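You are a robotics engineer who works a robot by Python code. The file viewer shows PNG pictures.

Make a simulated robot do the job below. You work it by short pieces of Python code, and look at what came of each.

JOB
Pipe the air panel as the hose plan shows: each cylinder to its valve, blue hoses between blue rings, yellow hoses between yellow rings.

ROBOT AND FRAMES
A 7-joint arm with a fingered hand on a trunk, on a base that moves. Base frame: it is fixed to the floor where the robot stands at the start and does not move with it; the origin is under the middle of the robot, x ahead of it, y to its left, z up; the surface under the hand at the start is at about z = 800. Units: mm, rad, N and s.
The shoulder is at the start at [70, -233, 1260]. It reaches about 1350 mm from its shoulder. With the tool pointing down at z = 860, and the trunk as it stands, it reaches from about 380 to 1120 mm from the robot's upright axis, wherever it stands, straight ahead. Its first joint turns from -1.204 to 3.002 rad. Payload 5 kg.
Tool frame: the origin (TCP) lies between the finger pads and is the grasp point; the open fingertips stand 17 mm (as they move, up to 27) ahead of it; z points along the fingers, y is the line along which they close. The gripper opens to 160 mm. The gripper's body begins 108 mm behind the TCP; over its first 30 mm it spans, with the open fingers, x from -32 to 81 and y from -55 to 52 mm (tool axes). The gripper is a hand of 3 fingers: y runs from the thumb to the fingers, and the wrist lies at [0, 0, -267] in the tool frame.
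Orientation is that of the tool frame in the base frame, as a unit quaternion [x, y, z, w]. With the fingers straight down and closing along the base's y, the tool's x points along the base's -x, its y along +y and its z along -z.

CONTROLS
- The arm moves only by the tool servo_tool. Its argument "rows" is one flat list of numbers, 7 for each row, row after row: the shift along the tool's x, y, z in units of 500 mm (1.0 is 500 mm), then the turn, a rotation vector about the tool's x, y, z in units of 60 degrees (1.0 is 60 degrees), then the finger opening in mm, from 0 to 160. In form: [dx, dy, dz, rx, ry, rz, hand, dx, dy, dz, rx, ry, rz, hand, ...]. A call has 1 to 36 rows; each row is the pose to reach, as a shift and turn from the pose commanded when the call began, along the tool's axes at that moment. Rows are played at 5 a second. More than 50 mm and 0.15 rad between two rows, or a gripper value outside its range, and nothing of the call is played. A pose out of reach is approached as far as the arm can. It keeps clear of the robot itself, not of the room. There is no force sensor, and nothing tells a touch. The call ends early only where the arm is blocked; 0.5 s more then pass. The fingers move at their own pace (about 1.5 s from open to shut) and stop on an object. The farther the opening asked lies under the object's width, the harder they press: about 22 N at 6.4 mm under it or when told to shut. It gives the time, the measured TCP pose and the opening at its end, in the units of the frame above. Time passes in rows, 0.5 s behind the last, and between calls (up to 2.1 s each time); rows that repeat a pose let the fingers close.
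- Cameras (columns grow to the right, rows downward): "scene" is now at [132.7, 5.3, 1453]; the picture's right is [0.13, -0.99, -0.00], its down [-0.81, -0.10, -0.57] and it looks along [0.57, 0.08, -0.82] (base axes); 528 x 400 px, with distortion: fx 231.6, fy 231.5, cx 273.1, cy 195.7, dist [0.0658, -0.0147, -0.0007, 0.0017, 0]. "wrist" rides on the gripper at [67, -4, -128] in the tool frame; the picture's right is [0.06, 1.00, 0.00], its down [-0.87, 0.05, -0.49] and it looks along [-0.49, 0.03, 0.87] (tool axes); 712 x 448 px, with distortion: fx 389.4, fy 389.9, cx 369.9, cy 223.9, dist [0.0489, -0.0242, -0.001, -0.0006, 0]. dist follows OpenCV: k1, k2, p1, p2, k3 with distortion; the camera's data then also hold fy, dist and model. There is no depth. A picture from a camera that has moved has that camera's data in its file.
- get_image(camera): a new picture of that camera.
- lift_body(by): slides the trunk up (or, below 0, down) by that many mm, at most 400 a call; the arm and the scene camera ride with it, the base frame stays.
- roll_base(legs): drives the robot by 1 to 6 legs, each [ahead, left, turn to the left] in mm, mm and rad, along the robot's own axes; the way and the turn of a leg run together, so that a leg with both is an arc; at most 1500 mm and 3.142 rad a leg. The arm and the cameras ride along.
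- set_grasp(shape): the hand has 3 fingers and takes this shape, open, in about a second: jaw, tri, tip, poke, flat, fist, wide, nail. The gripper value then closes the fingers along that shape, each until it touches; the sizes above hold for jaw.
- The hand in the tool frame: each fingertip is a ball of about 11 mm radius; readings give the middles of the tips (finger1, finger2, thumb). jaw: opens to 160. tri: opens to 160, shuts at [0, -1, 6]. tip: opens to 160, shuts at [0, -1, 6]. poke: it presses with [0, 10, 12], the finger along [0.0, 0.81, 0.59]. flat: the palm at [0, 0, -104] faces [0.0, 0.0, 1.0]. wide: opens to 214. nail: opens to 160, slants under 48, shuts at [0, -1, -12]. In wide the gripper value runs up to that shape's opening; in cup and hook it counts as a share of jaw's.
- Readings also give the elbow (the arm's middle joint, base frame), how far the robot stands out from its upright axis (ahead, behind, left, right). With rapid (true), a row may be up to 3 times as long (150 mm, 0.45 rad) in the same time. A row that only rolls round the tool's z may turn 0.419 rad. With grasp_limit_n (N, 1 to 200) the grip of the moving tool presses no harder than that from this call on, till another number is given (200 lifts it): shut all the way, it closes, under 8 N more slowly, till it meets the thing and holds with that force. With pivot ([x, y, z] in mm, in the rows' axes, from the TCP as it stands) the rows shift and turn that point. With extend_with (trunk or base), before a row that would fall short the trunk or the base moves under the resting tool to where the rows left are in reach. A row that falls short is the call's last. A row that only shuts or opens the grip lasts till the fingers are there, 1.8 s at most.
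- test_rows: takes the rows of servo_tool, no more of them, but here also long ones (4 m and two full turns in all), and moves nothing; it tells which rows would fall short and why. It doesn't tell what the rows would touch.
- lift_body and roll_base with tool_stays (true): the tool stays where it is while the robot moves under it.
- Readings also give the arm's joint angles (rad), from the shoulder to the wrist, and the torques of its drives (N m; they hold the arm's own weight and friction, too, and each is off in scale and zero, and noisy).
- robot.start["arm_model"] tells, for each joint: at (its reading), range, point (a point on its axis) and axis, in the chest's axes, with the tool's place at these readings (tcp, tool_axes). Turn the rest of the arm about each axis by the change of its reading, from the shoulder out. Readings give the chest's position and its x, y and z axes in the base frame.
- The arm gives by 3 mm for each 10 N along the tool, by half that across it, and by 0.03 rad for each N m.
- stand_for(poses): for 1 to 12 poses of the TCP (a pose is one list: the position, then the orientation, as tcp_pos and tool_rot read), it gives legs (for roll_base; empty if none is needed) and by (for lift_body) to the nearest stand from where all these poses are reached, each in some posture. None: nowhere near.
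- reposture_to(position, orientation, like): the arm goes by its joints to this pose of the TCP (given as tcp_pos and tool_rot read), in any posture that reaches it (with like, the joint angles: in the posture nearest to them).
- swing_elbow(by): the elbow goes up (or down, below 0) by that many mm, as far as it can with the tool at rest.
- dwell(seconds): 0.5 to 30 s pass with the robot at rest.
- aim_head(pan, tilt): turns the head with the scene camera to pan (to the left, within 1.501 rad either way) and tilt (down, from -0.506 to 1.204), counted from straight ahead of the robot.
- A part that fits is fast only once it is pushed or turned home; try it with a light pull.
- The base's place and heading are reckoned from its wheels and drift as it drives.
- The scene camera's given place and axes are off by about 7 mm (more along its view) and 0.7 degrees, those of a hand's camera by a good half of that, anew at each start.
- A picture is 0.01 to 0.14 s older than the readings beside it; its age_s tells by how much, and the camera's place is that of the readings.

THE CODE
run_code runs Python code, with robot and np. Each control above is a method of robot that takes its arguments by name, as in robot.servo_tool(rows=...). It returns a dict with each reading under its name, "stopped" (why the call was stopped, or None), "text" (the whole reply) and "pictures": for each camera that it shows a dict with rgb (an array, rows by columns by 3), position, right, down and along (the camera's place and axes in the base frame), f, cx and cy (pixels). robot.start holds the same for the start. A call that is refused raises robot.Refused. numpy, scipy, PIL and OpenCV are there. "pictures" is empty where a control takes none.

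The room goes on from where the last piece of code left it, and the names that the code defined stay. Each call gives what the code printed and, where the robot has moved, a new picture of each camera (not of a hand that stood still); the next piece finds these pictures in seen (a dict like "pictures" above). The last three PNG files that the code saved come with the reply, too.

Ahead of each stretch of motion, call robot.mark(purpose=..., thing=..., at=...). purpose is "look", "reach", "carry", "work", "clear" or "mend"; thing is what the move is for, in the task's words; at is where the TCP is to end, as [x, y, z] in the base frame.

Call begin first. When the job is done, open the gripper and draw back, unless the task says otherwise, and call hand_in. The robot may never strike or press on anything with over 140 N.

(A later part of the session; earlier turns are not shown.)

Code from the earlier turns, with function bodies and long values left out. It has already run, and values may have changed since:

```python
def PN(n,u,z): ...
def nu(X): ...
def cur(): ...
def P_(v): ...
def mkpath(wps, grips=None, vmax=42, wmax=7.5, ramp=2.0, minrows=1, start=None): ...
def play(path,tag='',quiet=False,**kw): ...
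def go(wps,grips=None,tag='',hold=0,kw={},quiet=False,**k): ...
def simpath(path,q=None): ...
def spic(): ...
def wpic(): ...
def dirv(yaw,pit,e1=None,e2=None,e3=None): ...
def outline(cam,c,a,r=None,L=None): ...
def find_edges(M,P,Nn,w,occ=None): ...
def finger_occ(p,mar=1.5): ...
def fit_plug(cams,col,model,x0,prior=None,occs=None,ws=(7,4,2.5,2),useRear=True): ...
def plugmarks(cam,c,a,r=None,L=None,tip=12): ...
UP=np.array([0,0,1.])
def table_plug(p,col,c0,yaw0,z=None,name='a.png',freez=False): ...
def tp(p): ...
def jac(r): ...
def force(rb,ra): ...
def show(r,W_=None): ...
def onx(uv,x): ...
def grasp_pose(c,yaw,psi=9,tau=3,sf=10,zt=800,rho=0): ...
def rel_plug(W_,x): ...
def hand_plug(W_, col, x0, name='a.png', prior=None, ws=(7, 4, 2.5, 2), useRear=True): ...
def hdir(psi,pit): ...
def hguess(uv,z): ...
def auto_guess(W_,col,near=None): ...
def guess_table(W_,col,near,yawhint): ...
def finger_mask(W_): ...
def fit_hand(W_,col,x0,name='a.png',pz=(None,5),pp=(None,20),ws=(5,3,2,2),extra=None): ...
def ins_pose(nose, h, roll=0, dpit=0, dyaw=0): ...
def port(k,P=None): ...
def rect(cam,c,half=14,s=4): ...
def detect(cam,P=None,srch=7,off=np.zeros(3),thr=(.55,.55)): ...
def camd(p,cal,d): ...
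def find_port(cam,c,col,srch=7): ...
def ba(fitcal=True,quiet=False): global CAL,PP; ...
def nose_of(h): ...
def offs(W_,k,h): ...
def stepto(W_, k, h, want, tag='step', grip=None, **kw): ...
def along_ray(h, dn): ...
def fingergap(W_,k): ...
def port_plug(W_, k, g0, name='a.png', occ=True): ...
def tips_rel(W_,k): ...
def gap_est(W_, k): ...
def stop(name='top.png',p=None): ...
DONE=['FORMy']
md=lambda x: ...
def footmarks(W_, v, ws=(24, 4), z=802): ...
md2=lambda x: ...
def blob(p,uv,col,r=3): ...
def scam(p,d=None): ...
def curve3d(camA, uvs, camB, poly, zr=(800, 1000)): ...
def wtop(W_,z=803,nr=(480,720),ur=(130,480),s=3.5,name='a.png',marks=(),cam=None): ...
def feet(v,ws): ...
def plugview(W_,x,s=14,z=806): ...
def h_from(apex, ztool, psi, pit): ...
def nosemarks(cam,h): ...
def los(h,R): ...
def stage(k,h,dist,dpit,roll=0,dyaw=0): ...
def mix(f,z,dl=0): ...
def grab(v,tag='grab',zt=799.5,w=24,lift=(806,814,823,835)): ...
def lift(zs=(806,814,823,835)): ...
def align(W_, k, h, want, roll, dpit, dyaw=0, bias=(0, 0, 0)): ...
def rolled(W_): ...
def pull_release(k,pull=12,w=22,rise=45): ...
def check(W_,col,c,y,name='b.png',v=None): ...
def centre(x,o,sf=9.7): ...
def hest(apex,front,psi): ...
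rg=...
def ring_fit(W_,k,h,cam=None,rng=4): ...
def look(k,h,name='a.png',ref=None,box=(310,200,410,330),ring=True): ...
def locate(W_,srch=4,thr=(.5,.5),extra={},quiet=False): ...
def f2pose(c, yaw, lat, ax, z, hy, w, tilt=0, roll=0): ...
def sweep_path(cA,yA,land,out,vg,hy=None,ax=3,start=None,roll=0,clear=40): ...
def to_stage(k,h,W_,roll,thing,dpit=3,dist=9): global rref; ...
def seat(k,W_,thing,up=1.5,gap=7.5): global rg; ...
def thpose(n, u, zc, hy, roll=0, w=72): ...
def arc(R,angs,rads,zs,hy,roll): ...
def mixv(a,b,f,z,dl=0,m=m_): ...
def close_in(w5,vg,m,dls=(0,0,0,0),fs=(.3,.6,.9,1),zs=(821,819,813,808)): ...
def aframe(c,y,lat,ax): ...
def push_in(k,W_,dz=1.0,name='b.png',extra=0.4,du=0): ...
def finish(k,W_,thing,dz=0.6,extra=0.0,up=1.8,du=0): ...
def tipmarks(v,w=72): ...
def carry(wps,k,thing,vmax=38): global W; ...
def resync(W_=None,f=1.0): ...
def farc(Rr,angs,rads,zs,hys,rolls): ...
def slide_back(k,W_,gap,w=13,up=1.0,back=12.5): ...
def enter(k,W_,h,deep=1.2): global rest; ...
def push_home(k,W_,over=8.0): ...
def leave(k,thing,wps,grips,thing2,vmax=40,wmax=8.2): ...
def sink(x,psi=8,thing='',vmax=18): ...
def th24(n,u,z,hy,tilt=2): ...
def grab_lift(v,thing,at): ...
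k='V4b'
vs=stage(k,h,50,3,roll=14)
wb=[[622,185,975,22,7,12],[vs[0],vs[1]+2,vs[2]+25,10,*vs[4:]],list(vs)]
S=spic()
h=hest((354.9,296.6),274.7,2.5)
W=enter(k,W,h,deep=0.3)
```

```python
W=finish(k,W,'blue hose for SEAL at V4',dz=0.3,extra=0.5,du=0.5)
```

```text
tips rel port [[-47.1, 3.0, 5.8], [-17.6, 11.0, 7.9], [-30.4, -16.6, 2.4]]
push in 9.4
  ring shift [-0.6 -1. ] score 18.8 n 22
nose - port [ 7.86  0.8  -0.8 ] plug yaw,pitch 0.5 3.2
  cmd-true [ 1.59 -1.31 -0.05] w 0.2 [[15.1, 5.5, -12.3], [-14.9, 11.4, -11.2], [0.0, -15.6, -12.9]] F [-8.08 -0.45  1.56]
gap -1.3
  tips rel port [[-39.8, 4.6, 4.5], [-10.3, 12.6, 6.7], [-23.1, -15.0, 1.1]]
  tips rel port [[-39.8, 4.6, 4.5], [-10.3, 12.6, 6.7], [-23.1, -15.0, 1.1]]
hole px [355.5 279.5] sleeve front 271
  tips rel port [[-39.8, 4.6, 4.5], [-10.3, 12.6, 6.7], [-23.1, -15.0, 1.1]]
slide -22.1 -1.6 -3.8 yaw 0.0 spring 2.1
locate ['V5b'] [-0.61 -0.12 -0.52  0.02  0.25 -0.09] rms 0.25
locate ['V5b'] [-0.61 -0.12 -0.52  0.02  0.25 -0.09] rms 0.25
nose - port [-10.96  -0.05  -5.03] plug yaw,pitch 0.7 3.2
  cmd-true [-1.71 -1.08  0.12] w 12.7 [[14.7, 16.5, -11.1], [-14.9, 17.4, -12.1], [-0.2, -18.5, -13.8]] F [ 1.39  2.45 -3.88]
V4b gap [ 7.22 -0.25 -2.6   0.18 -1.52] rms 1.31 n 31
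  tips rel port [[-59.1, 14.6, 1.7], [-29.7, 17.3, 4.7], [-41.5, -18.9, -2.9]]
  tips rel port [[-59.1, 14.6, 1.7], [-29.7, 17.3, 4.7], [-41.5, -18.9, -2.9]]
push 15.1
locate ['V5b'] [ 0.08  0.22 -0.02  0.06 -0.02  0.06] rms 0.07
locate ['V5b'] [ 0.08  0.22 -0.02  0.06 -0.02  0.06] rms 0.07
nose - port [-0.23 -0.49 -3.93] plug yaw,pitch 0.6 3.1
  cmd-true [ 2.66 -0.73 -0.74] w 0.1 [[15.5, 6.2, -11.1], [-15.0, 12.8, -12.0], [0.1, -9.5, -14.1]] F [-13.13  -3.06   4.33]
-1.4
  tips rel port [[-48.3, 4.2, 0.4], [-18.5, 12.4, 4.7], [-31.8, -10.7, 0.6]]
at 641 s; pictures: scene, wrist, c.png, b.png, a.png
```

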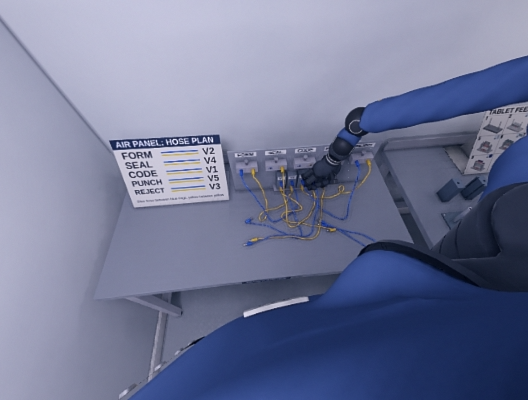

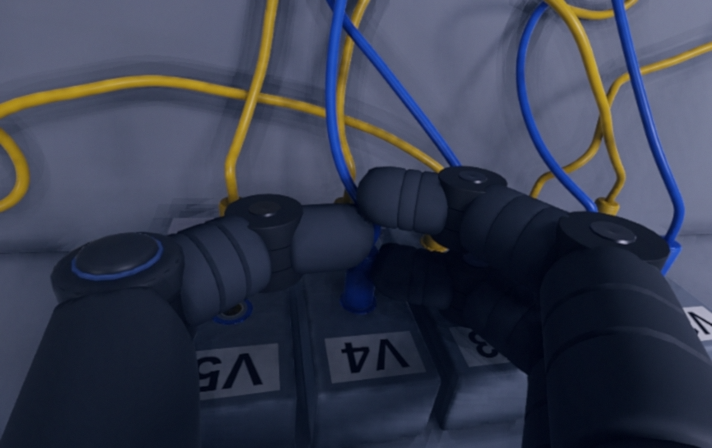

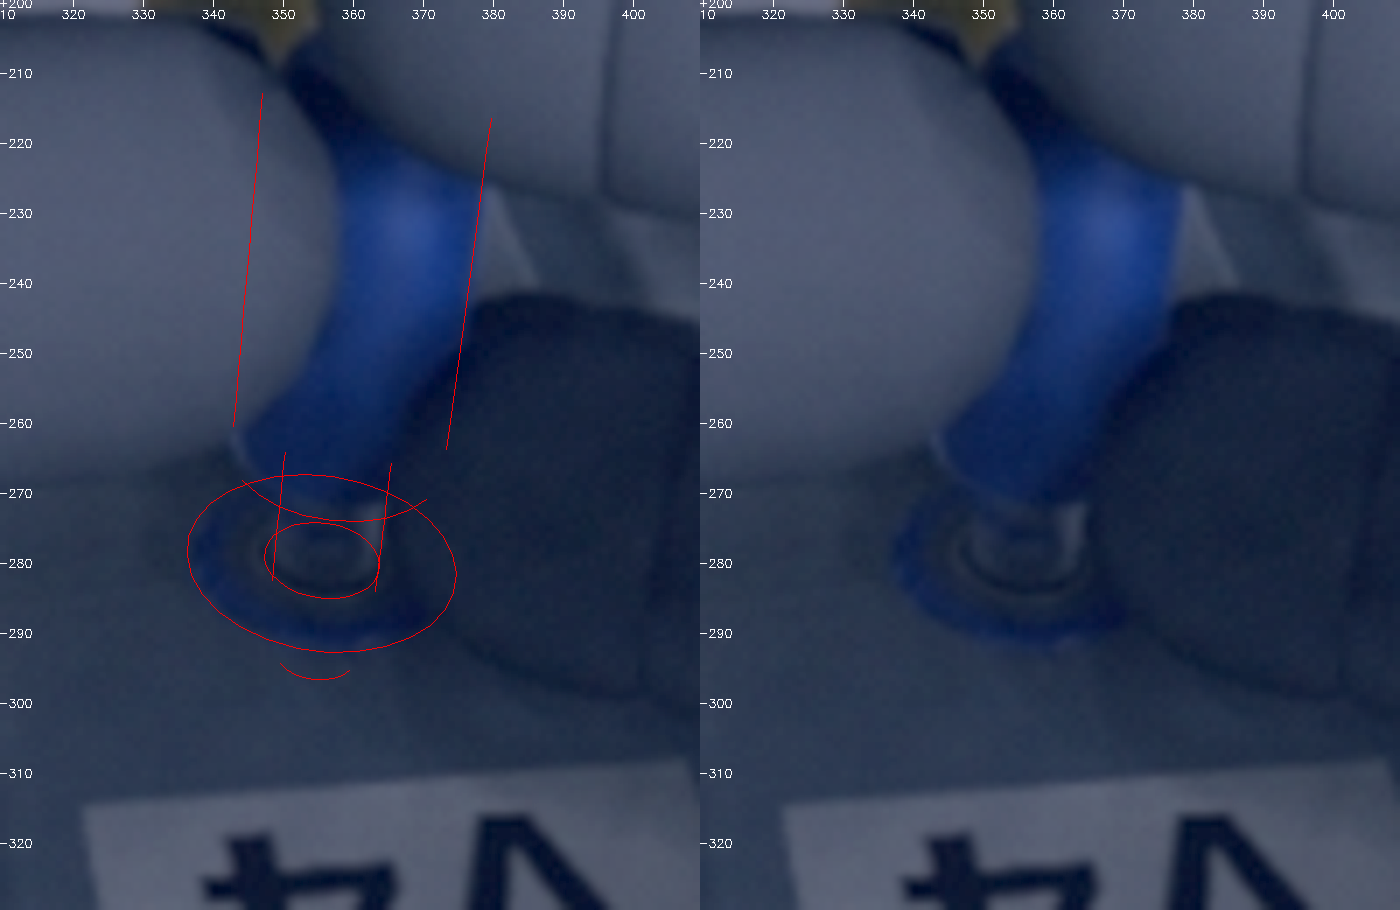

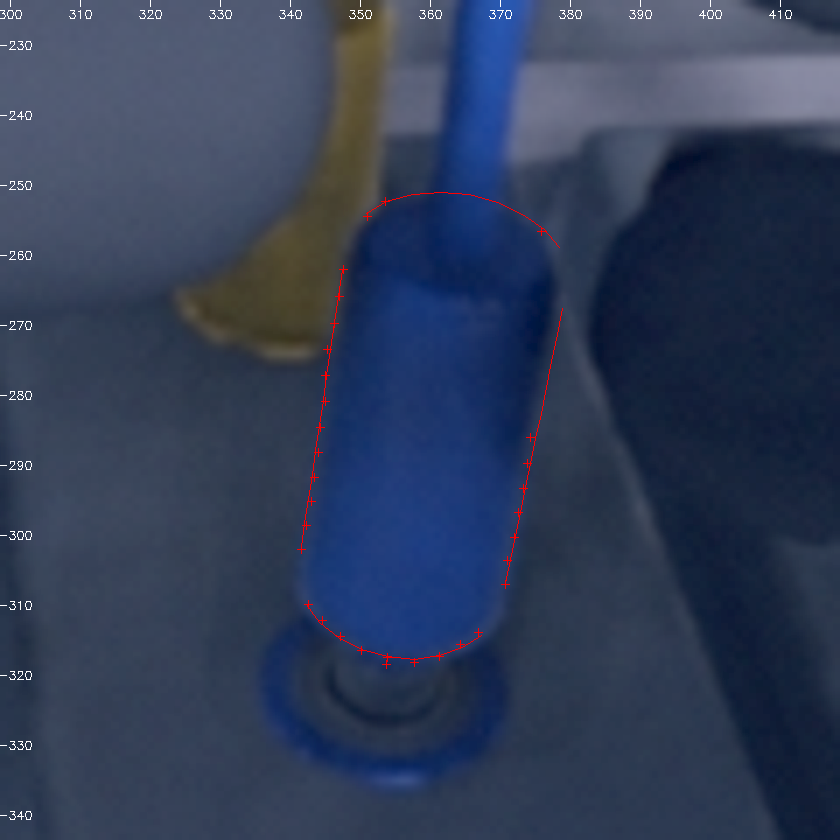

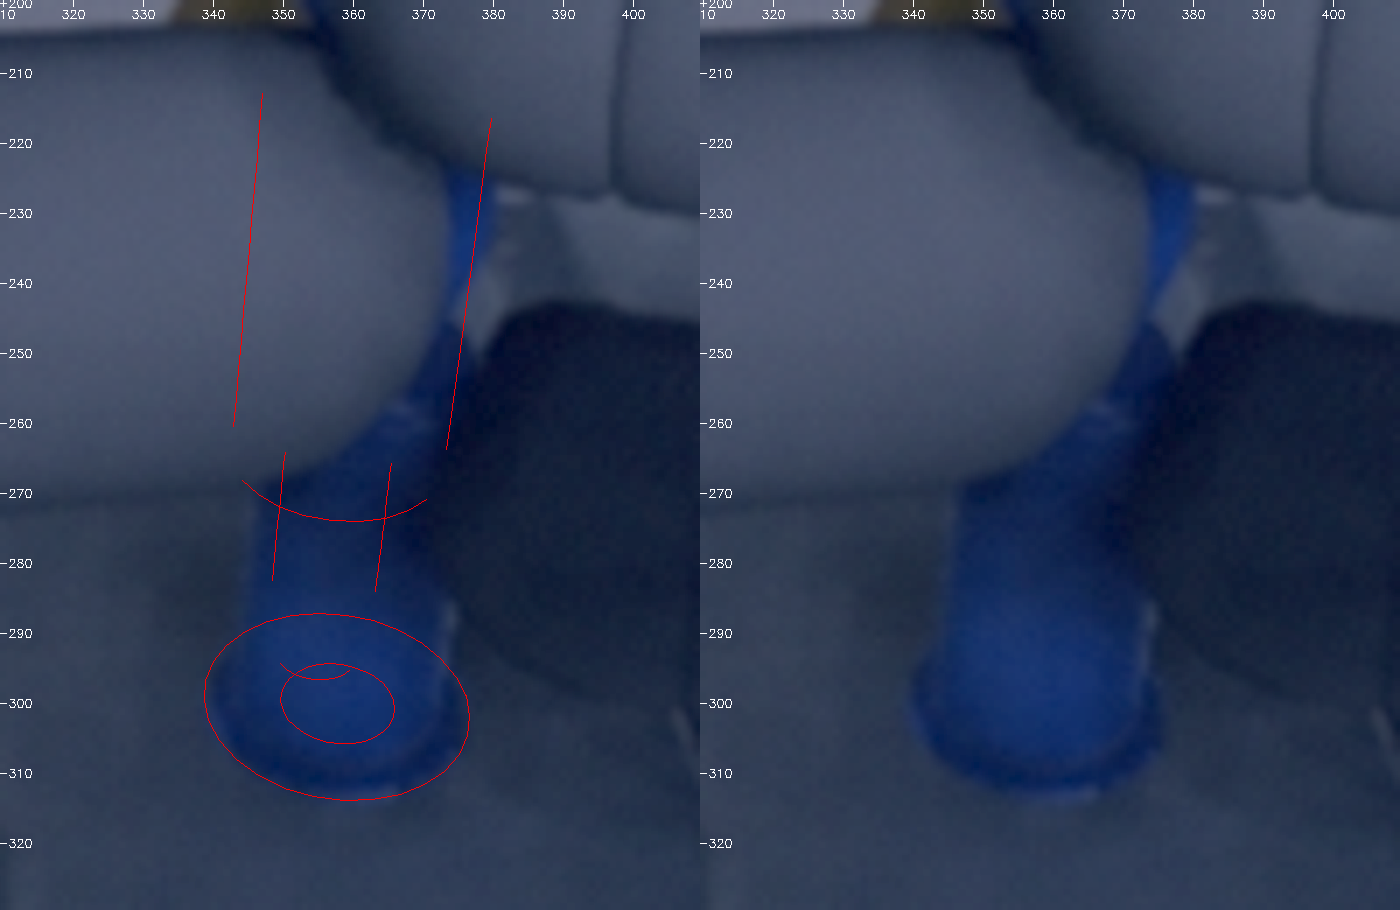

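```python
v=cur();v[:3]+=[3.0,1.0,0]
go([v],[0],'push home',vmax=2,ramp=1,quiet=True,kw=dict(grasp_limit_n=5))
W=look(k,h,'a.png',rg,ring=False);print(gap_est(W,k));tips_rel(W,k)
S=spic();wtop(S,805,(380,640),(250,600),3.5,'top.png',cam=scam(S));
```

```text
locate ['V5b'] [ 0.12  0.31 -0.02  0.08 -0.03  0.08] rms 0.1
nose - port [ 0.31 -0.28 -3.89] plug yaw,pitch 0.6 3.2
  cmd-true [ 5.11  0.06 -0.76] w 0.1 [[15.4, 6.0, -11.4], [-15.0, 12.8, -12.0], [0.1, -9.5, -14.1]] F [-19.45  -1.62   7.74]
-1.5
  tips rel port [[-47.6, 4.1, 0.7], [-17.9, 12.6, 4.7], [-31.3, -10.5, 0.6]]
at 642 s; pictures: scene, wrist, a.png, top.png
```

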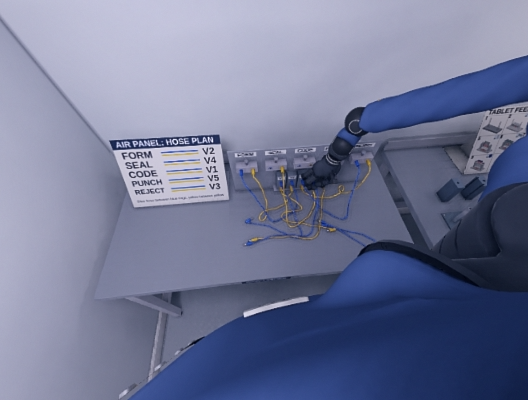

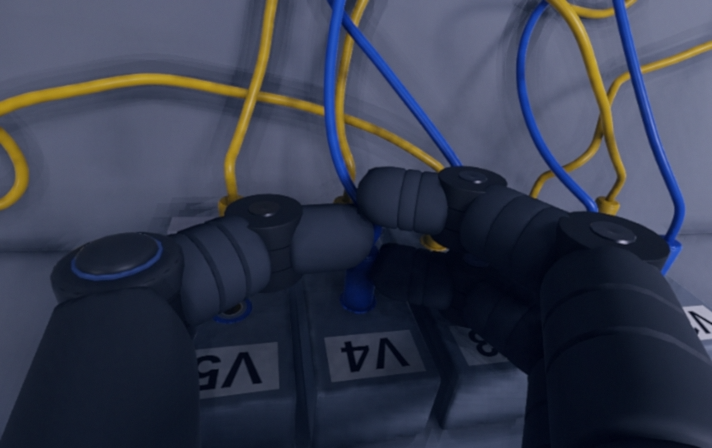

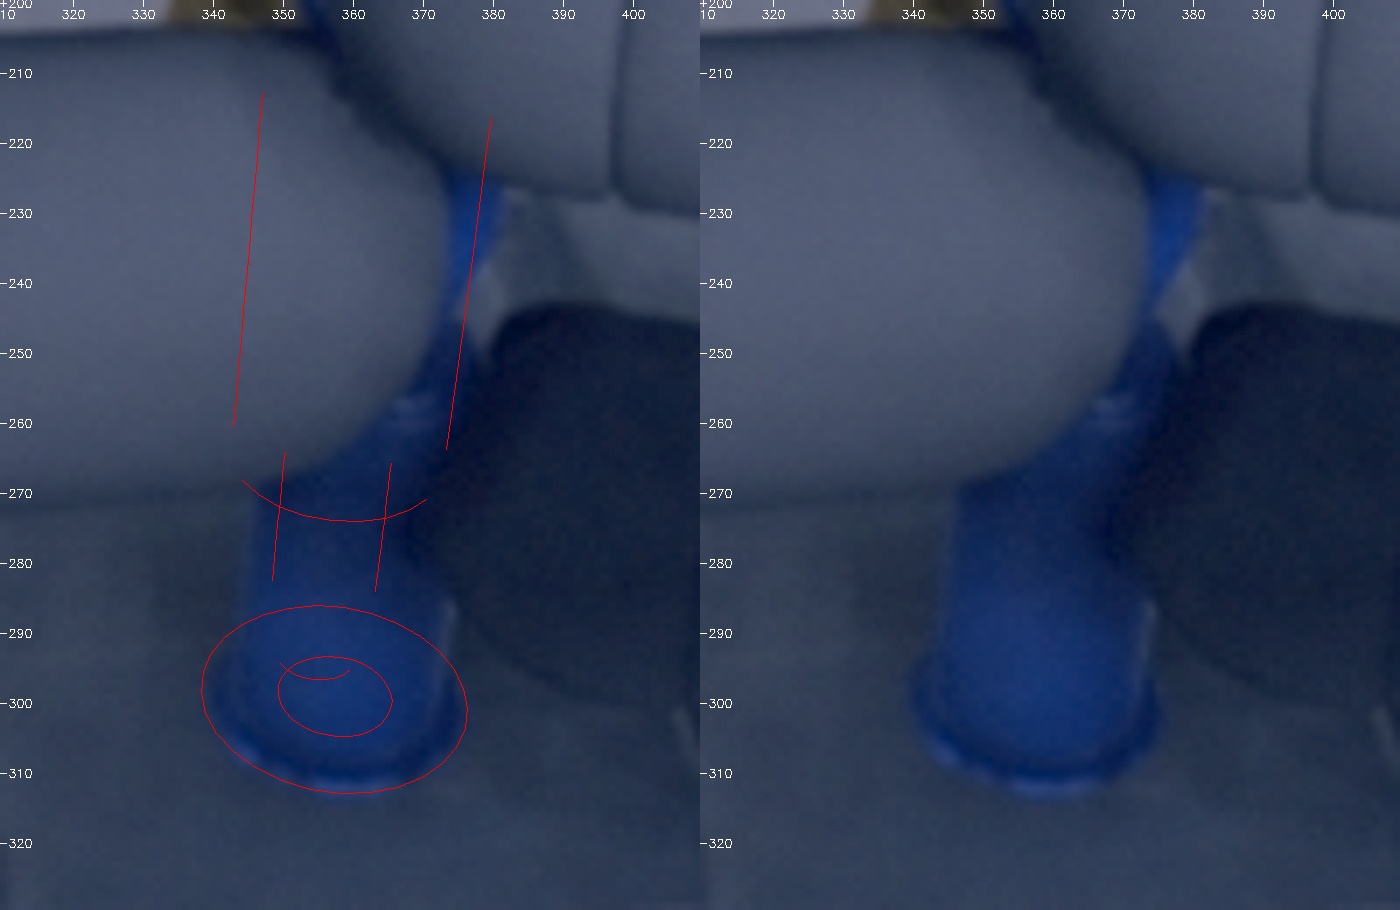

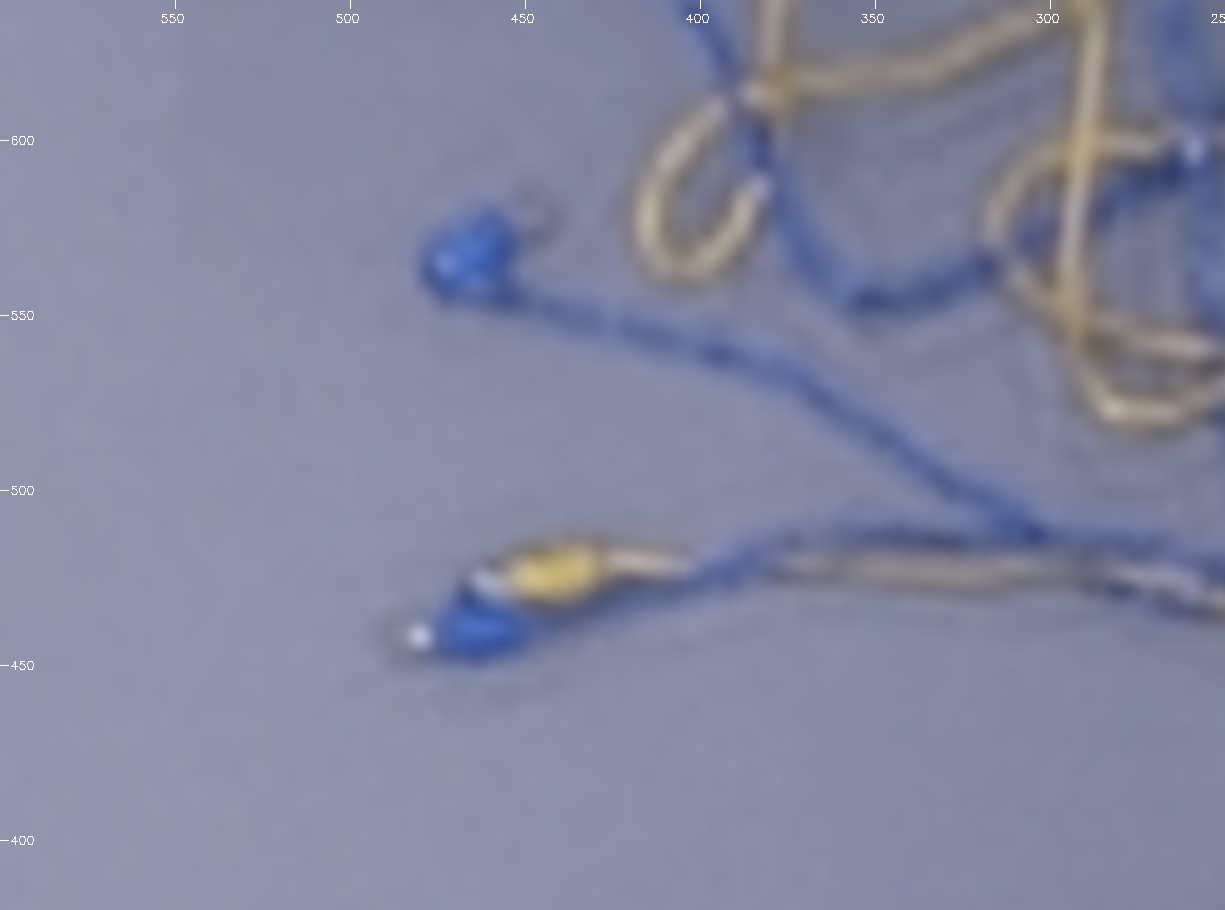

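```python
DONE.append(k)
vl=[440,452,872,106,0,0]
wps=[[595,185,985,18,5,8],[490,330,975,65,2,2],vl]
r0=leave('V4b','blue hose for SEAL at V4',wps,[36,56,72],'blue hose for SEAL, second plug',vmax=42)
W=wpic();wtop(W,806,(360,600),(330,570),5,'b.png');
```

```text
16
  ok [ 1.27  0.57 -1.97  2.12 -1.21 -0.5  -0.  ] elbow [ 630.11   93.24 1369.65]
gap after -0.9
t 648.2 nuz [439.69 452.05 869.  ] ytr [106.28  -0.41   0.23] w 72.2 tips [[15.2, 47.2, 6.1], [-14.8, 45.4, 6.1], [0.4, -48.3, 5.3]] stopped None
   q [1.386, 0.506, -2.136, 2.143, -1.089, -0.48, 0.044] tau [37.06, 4.4, 13.27, 1.32, 0.43, 0.27, -0.57] elbow [ 648.38  133.45 1415.5 ] trunk [-920.0, 20.0]
   err nuz [-0.31  0.05 -3.  ] ang [ 0.28 -0.41  0.23]
at 648 s; pictures: scene, wrist, a.png, b.png
```

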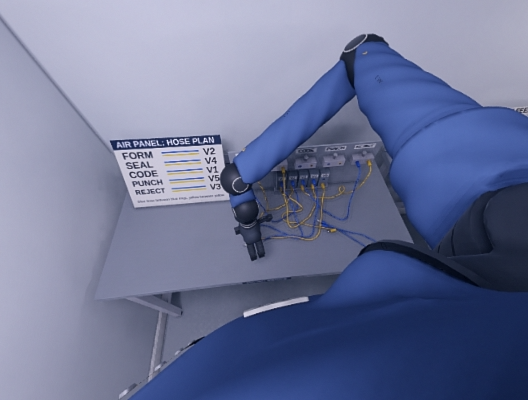

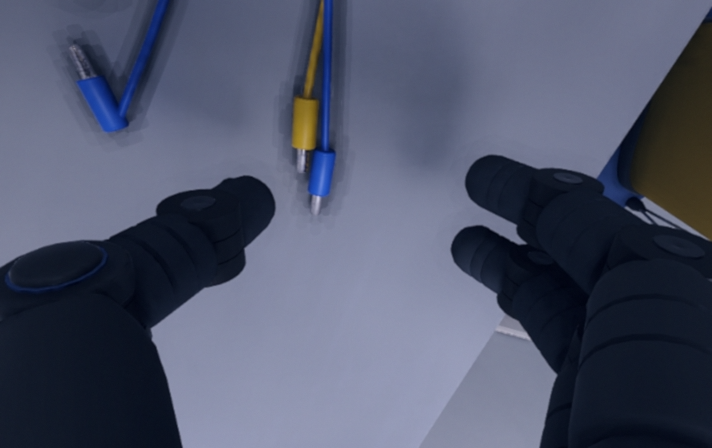

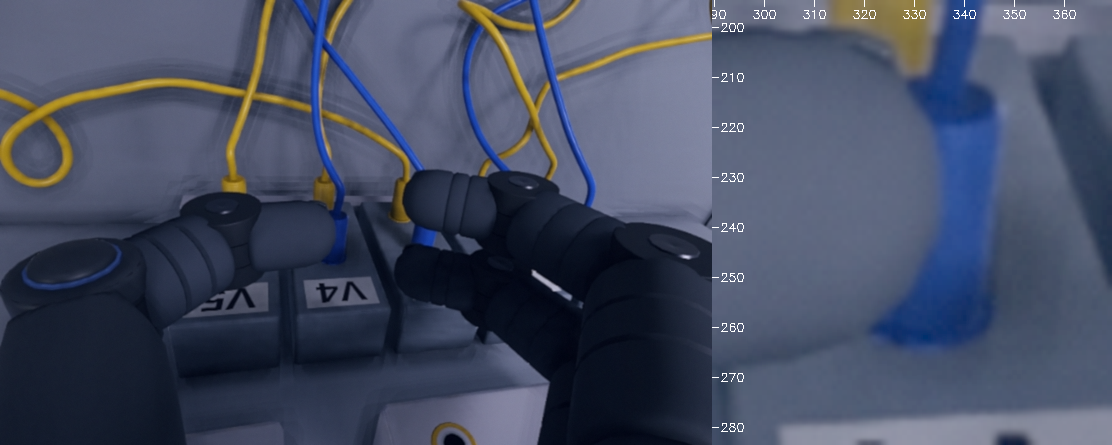

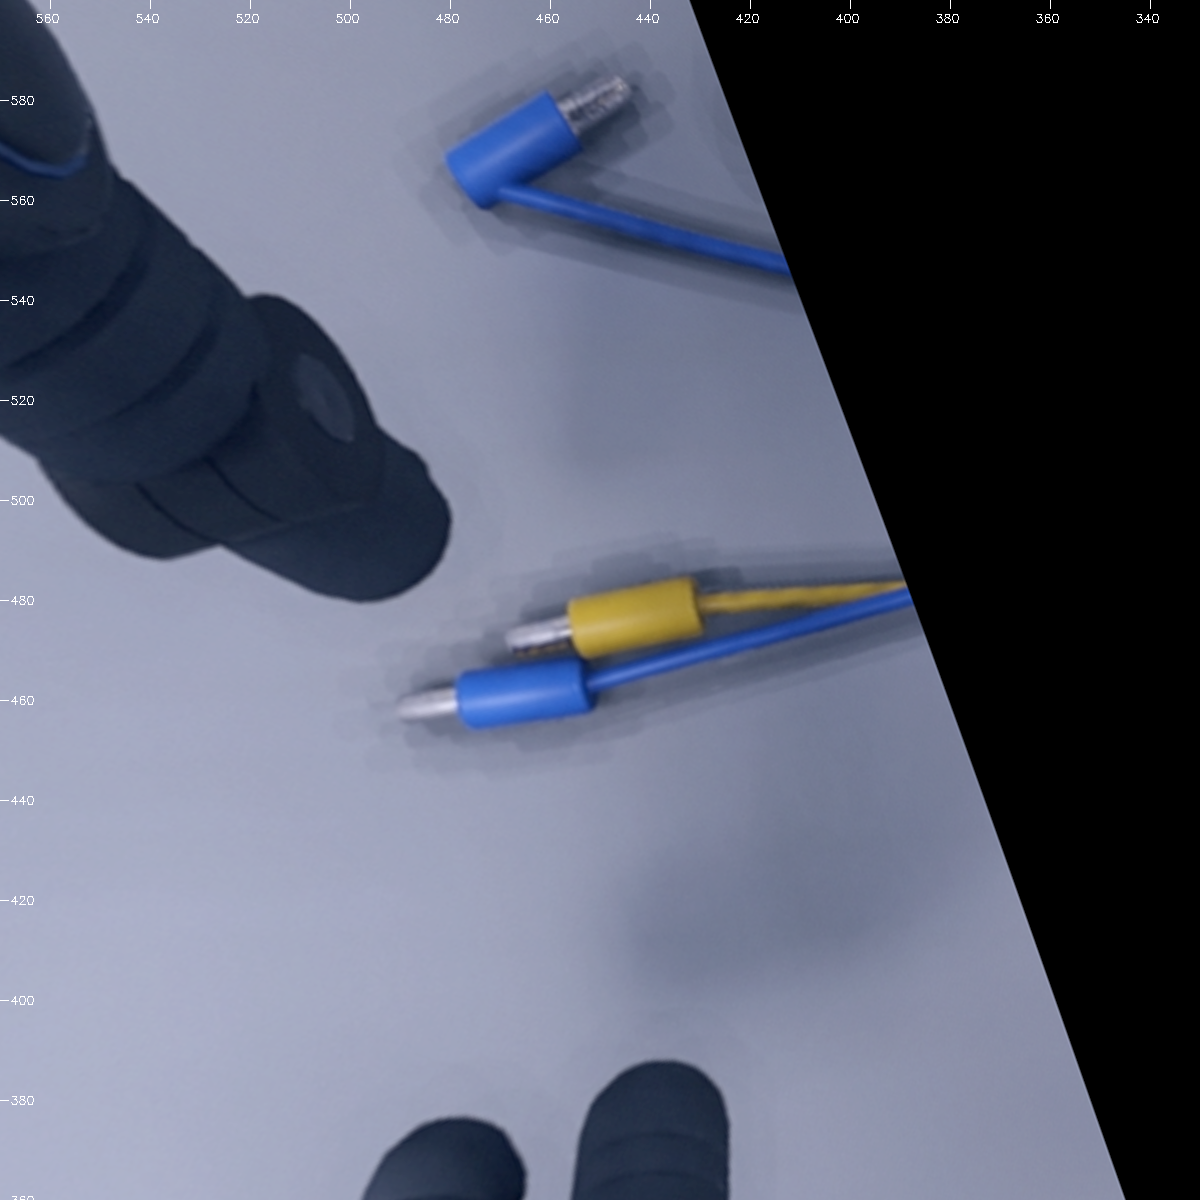

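```python
xa=table_plug(W,'b',(461.5,465.5),96,name=None);resync(f=.7)
pts=[(479,484,836),(477.5,481.5,815),(466,479,814),(460,471,814),(451,464,814),(425,452,814)]
wl=[thpose(n,u,z,hy,2) for (n,u,z),hy in zip(pts,(108,110,112,114,116,122))]
p=mkpath(wl[:2],[72,72],vmax=18,ramp=1.2,wmax=6);p2=mkpath(wl[2:],[72]*4,vmax=10,ramp=1,start=wl[1])
simpath(np.vstack([p,p2]));print(len(p),len(p2))
robot.mark(purpose='reach',thing='blue hose for SEAL, second plug: slide it clear',at=list(P_(wl[-1])))
play(np.vstack([p,p2]),'slide plug clear')
W=wpic();wtop(W,806,(310,530),(340,560),5,'b.png');
```

```text
plug [461.71 464.48  98.82 805.82  -0.11] rms 0.66 n 37
resync [-0.2  0.  -2.1]
  ok [ 1.17  0.56 -2.03  2.13 -1.16 -0.6  -0.29] elbow [ 616.6    92.82 1324.78]
5 8
t 651.4 nuz [383.93 426.38 821.  ] ytr [122.27  -0.19   1.9 ] w 72.2 tips [[15.2, 47.2, 6.1], [-14.8, 45.4, 6.1], [0.4, -48.3, 5.3]] stopped None
   q [1.3, 0.485, -2.206, 2.142, -1.03, -0.571, -0.23] tau [35.8, 6.19, 12.01, 2.62, 0.26, 0.44, -0.41] elbow [ 639.74  138.49 1372.1 ] trunk [-920.0, 20.0]
   err nuz [-0.5  -0.27  1.33] ang [ 0.27 -0.19 -0.1 ]
at 651 s; pictures: scene, wrist, b.png
```

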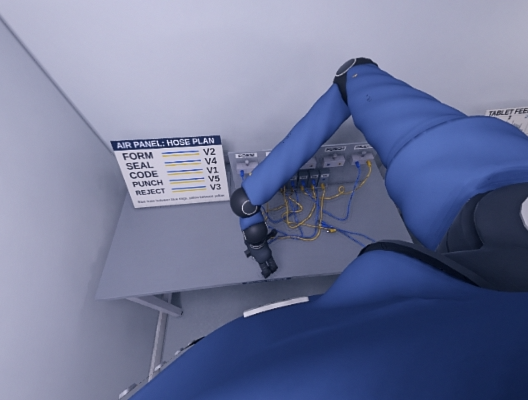

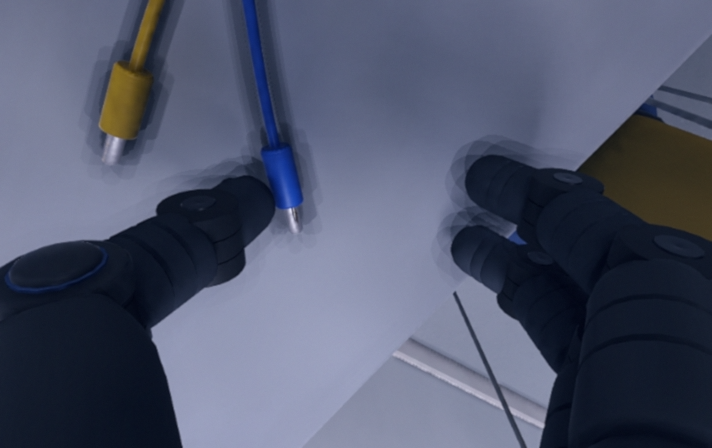

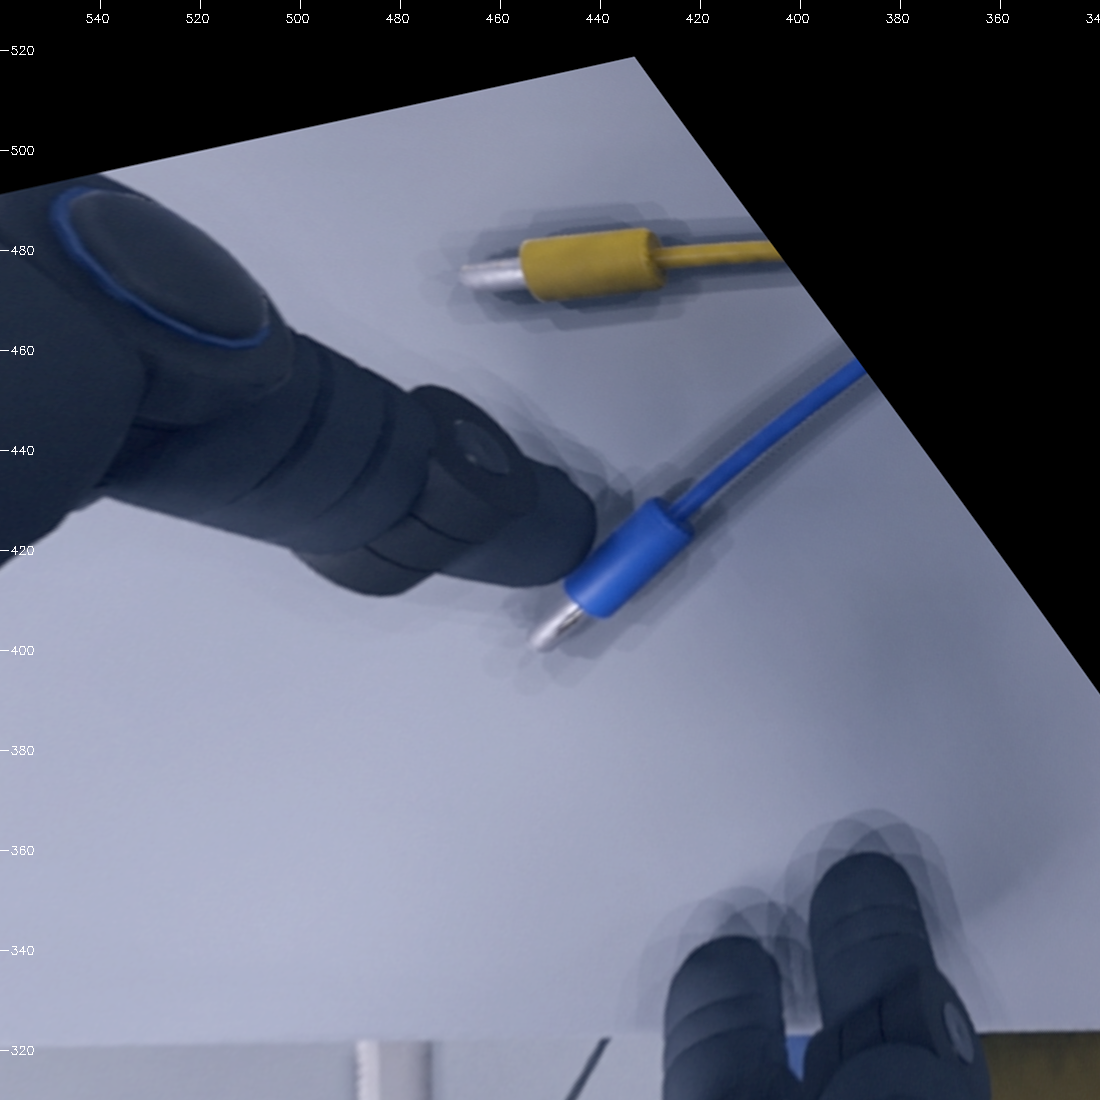

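```python
x=table_plug(W,'b',(418,435),135,name=None)
vg=grasp_pose(x[:2],x[2],6,2,8.8);off=cur()[:3]-tp(W)[:3];vg[:2]+=off[:2]*.4;print(vg,off)
m=nu(np.cross(UP,dirv(x[2],0)))
v0=cur();p=[]
for f_,z,w_ in zip((.3,.65,.9,1,1,1),(822,823,821,816,810,805),(72,62,50,38,26,24)):
    v=v0+(vg-v0)*f_;v[2]=z;p.append(np.r_[v,w_])
p=np.array(p);simpath(p)
robot.mark(purpose='reach',thing='blue hose for SEAL, second plug',at=list(P_(vg)))
play(p,'close in')
W=wpic();x2,o=check(W,'b',x[:2],x[2],name=None);print(centre(x2,o,10.2)-cur())
```

```text
plug [418.4  435.4  132.87 802.75  -0.1 ] rms 1.85 n 36
[425.5  429.5  800.88 138.86   1.99  -0.21] [-0.07  2.47 -0.78]
  ok [ 1.2   0.61 -2.05  2.06 -1.04 -0.57 -0.73] elbow [ 617.4    70.26 1340.35]
t 653.1 nuz [424.94 429.65 805.5 ] ytr [139.2    1.69   0.05] w 30.0 tips [[15.3, 23.8, -11.8], [-15.6, 23.8, -12.4], [0.2, -27.6, -13.2]] stopped None
   q [1.306, 0.541, -2.203, 2.079, -0.942, -0.541, -0.67] tau [37.9, 5.7, 10.46, 2.9, 0.15, 0.2, -0.35] elbow [ 636.55  109.64 1380.8 ] trunk [-920.0, 20.0]
   err nuz [-0.56  0.14  0.5 ] ang [ 0.33 -0.3   0.26]
plug [417.52 436.03 132.75 803.64  -0.43] rms 1.36 n 37
s,lat,z of f1,f2,thumb [[41.8, 21.2, 17.4], [11.1, 24.6, 18.9], [21.2, -28.3, 19.2]] hand [426.  428.  806.  139.1   1.7   0. ]
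[-1.4  -0.07  0.    0.    0.    0.  ]
at 653 s; pictures: scene, wrist
```

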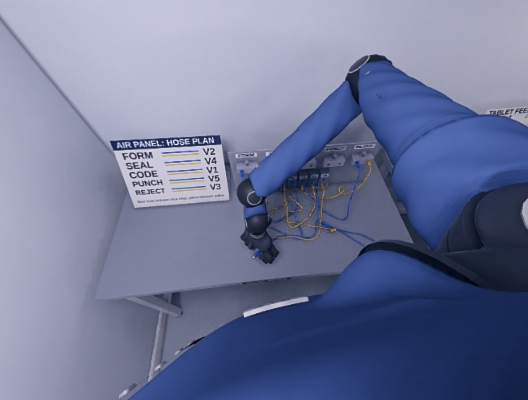

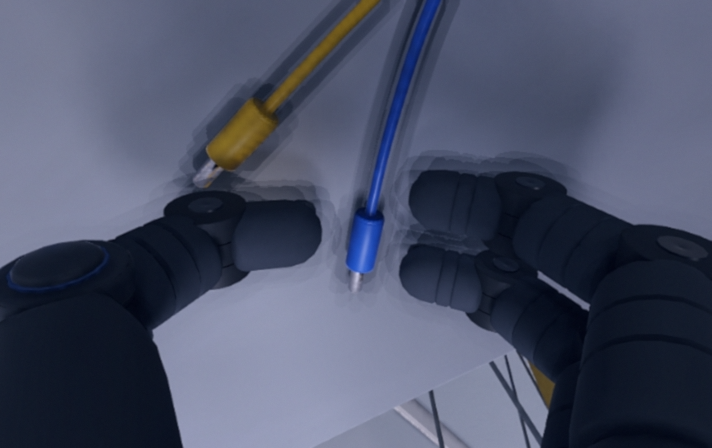

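```python
W=grab_lift(centre(x2,o,10.6),'blue hose to SEAL',PN(*port('SEALb')))
```

```text
dz 0.3
closed 0.9 [[14.8, 6.8, -11.4], [-15.2, 11.4, -12.3], [0.0, -14.3, -13.1]] [425.23 429.11 800.6 ]
0.5 [[14.8, 6.8, -11.4], [-14.4, 11.9, -11.3], [0.0, -14.3, -13.1]]
at 657 s; pictures: scene, wrist, a.png
```

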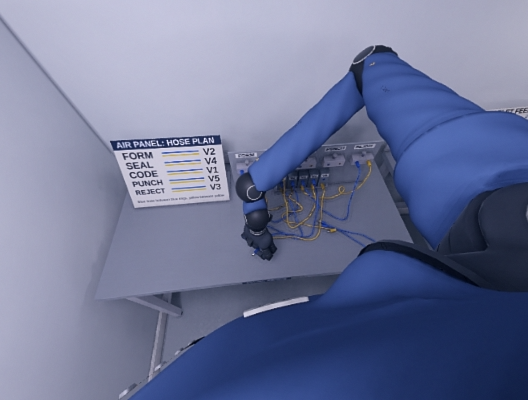

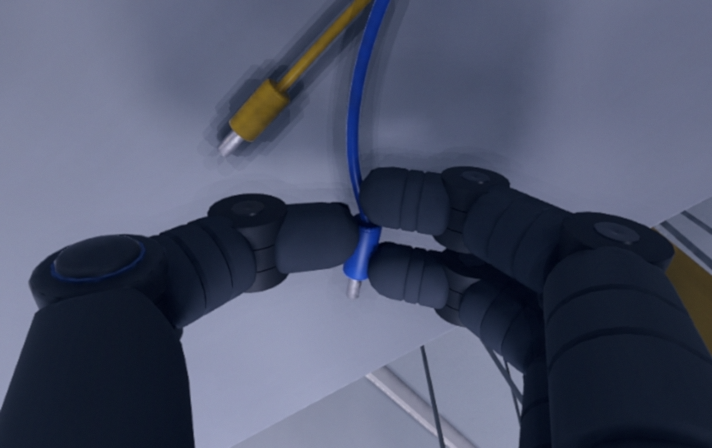

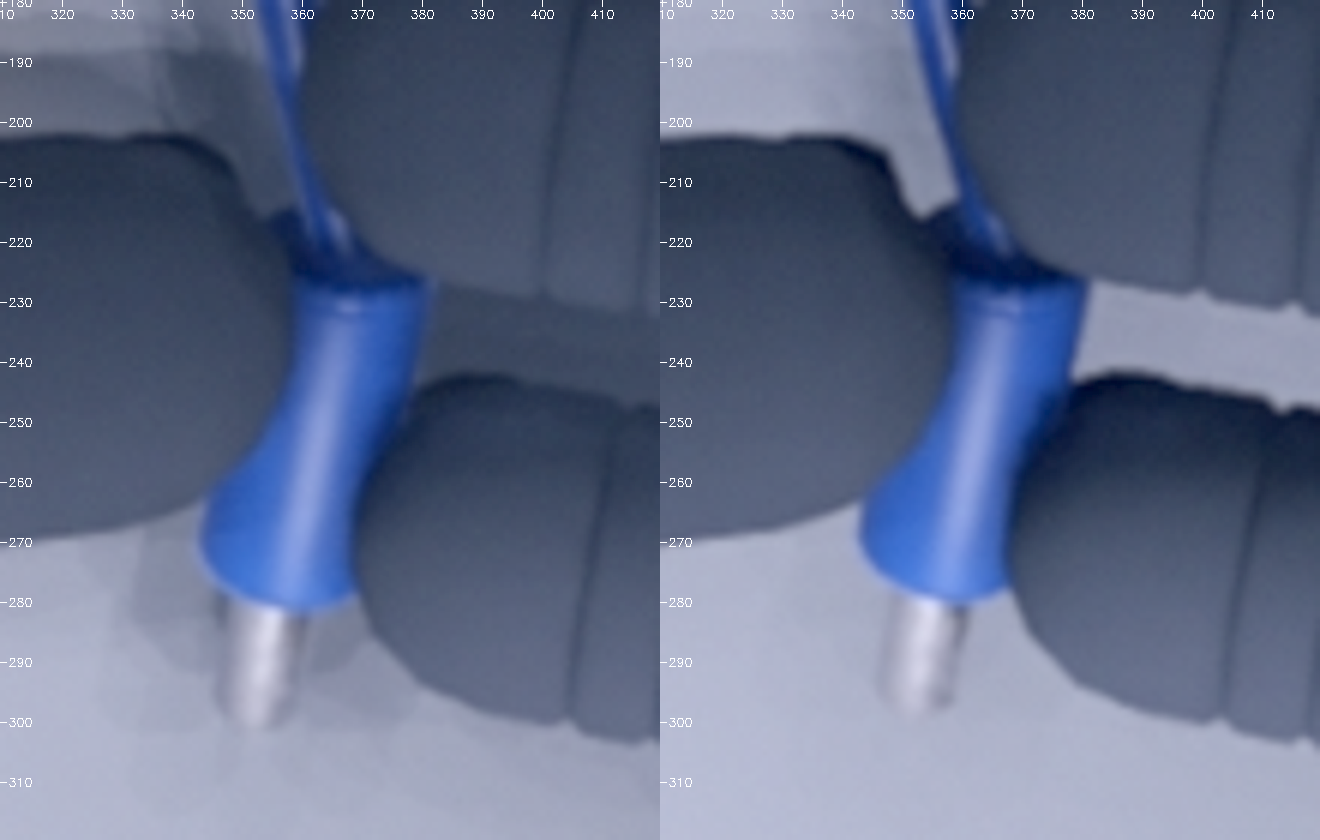

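```python
h=hest((352.4,299.6),280,5);k='SEALb';vs=stage(k,h,50,3,roll=-14);print(h,vs)
wps=[[445,425,920,110,3,0],[530,395,1025,50,4,-7],list(vs+[-14,3,14,5,0,0]),list(vs)]
carry(wps,k,'blue hose to SEAL',vmax=36)
```

```text
[-8.94 -1.8  -5.64  5.    3.44] [ 636.74  358.71 1013.93    5.21    5.27  -14.49]
  ok [ 1.68  0.62 -2.14  2.04 -1.34 -0.21  1.64] elbow [ 652.06   76.95 1566.36]
20 every row is in reach
fingertips at the last pose, as now bent (base frame): [[706.0, 143.0, 1024.0], [736.0, 141.0, 1025.0], [715.0, 121.0, 1031.0]]
t 661.3 nuz [ 636.79  359.52 1016.8 ] ytr [  5.31   5.19 -14.78] w 0.4 tips [[14.7, 5.7, -11.3], [-14.4, 11.9, -11.3], [0.0, -14.3, -13.1]] stopped None
   q [1.724, 0.593, -2.182, 2.059, -1.314, -0.197, 1.667] tau [44.13, 1.86, 13.69, -4.27, -0.64, 0.36, -0.36] elbow [ 651.25   86.59 1583.6 ] trunk [-920.0, 20.0]
   err nuz [0.04 0.81 2.87] ang [ 0.1  -0.08 -0.29]
locate ['CODEy', 'V5b'] [-0.21 -0.43  0.48 -0.07 -0.31 -0.05] rms 0.24
nose - port [-34.2    5.89  37.22] plug yaw,pitch 0.0 2.9
  cmd-true [-0.6  -0.01 -2.97] w 0.4 [[14.7, 5.7, -11.3], [-14.4, 11.9, -11.3], [0.0, -14.3, -13.1]] F
at 661 s; pictures: scene, wrist, a.png
```

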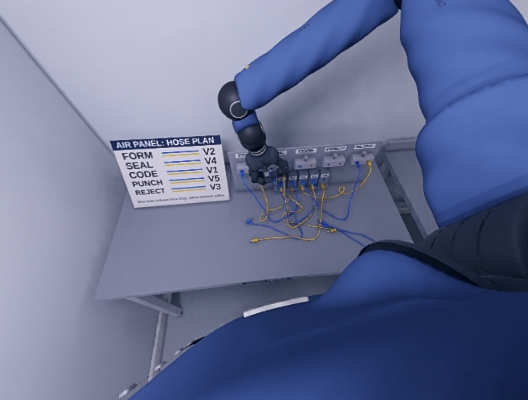

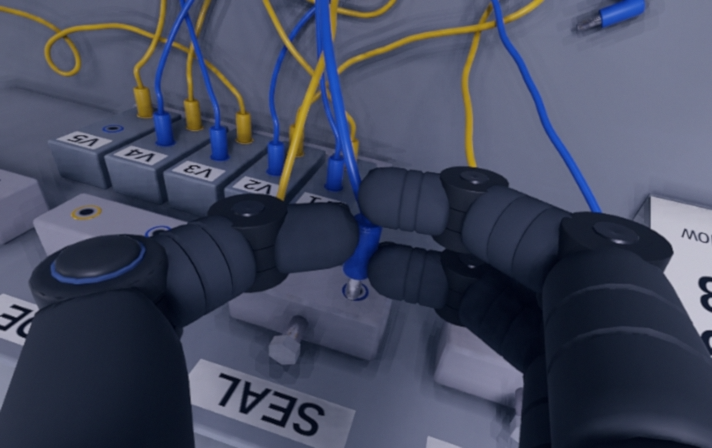

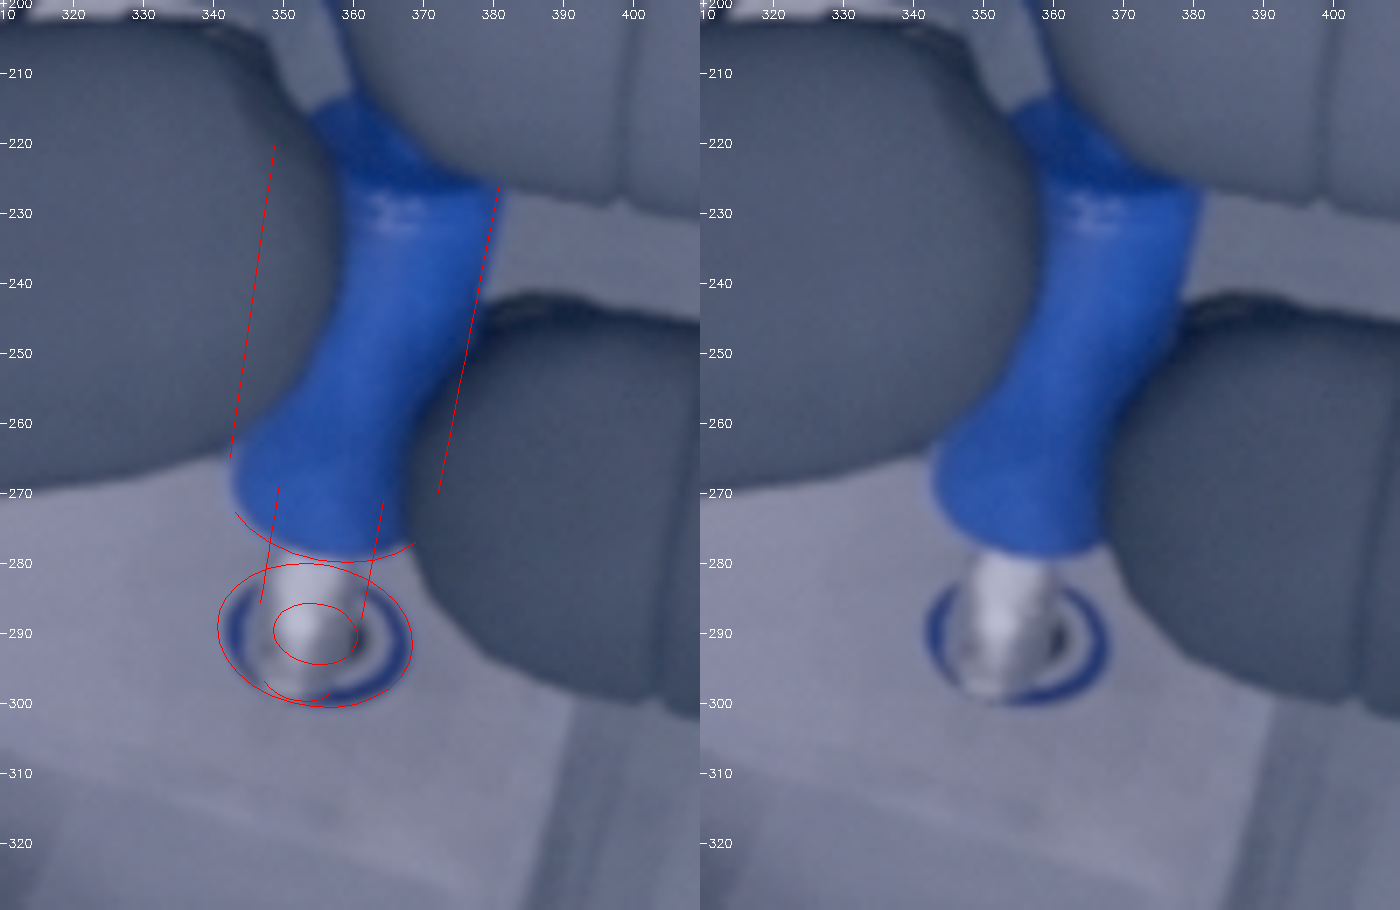

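```python
h=hest((352.2,299.5),279.6,5.6)
W=to_stage(k,h,W,-14,'blue hose to SEAL',dpit=3)
```

```text
locate ['CODEy', 'CODEb', 'V5b'] [ 0.13 -0.62  0.2   0.16 -1.04  0.52] rms 0.33
  ring shift [1.  0.2] score 41.8 n 45
nose - port [-6.33  1.8   7.32] plug yaw,pitch 0.2 3.1
  cmd-true [-0.1  -0.35 -2.59] w 0.4 [[14.7, 5.7, -11.3], [-14.4, 11.9, -11.3], [0.0, -14.3, -13.1]] F
at 663 s; pictures: scene, wrist, a.png
```

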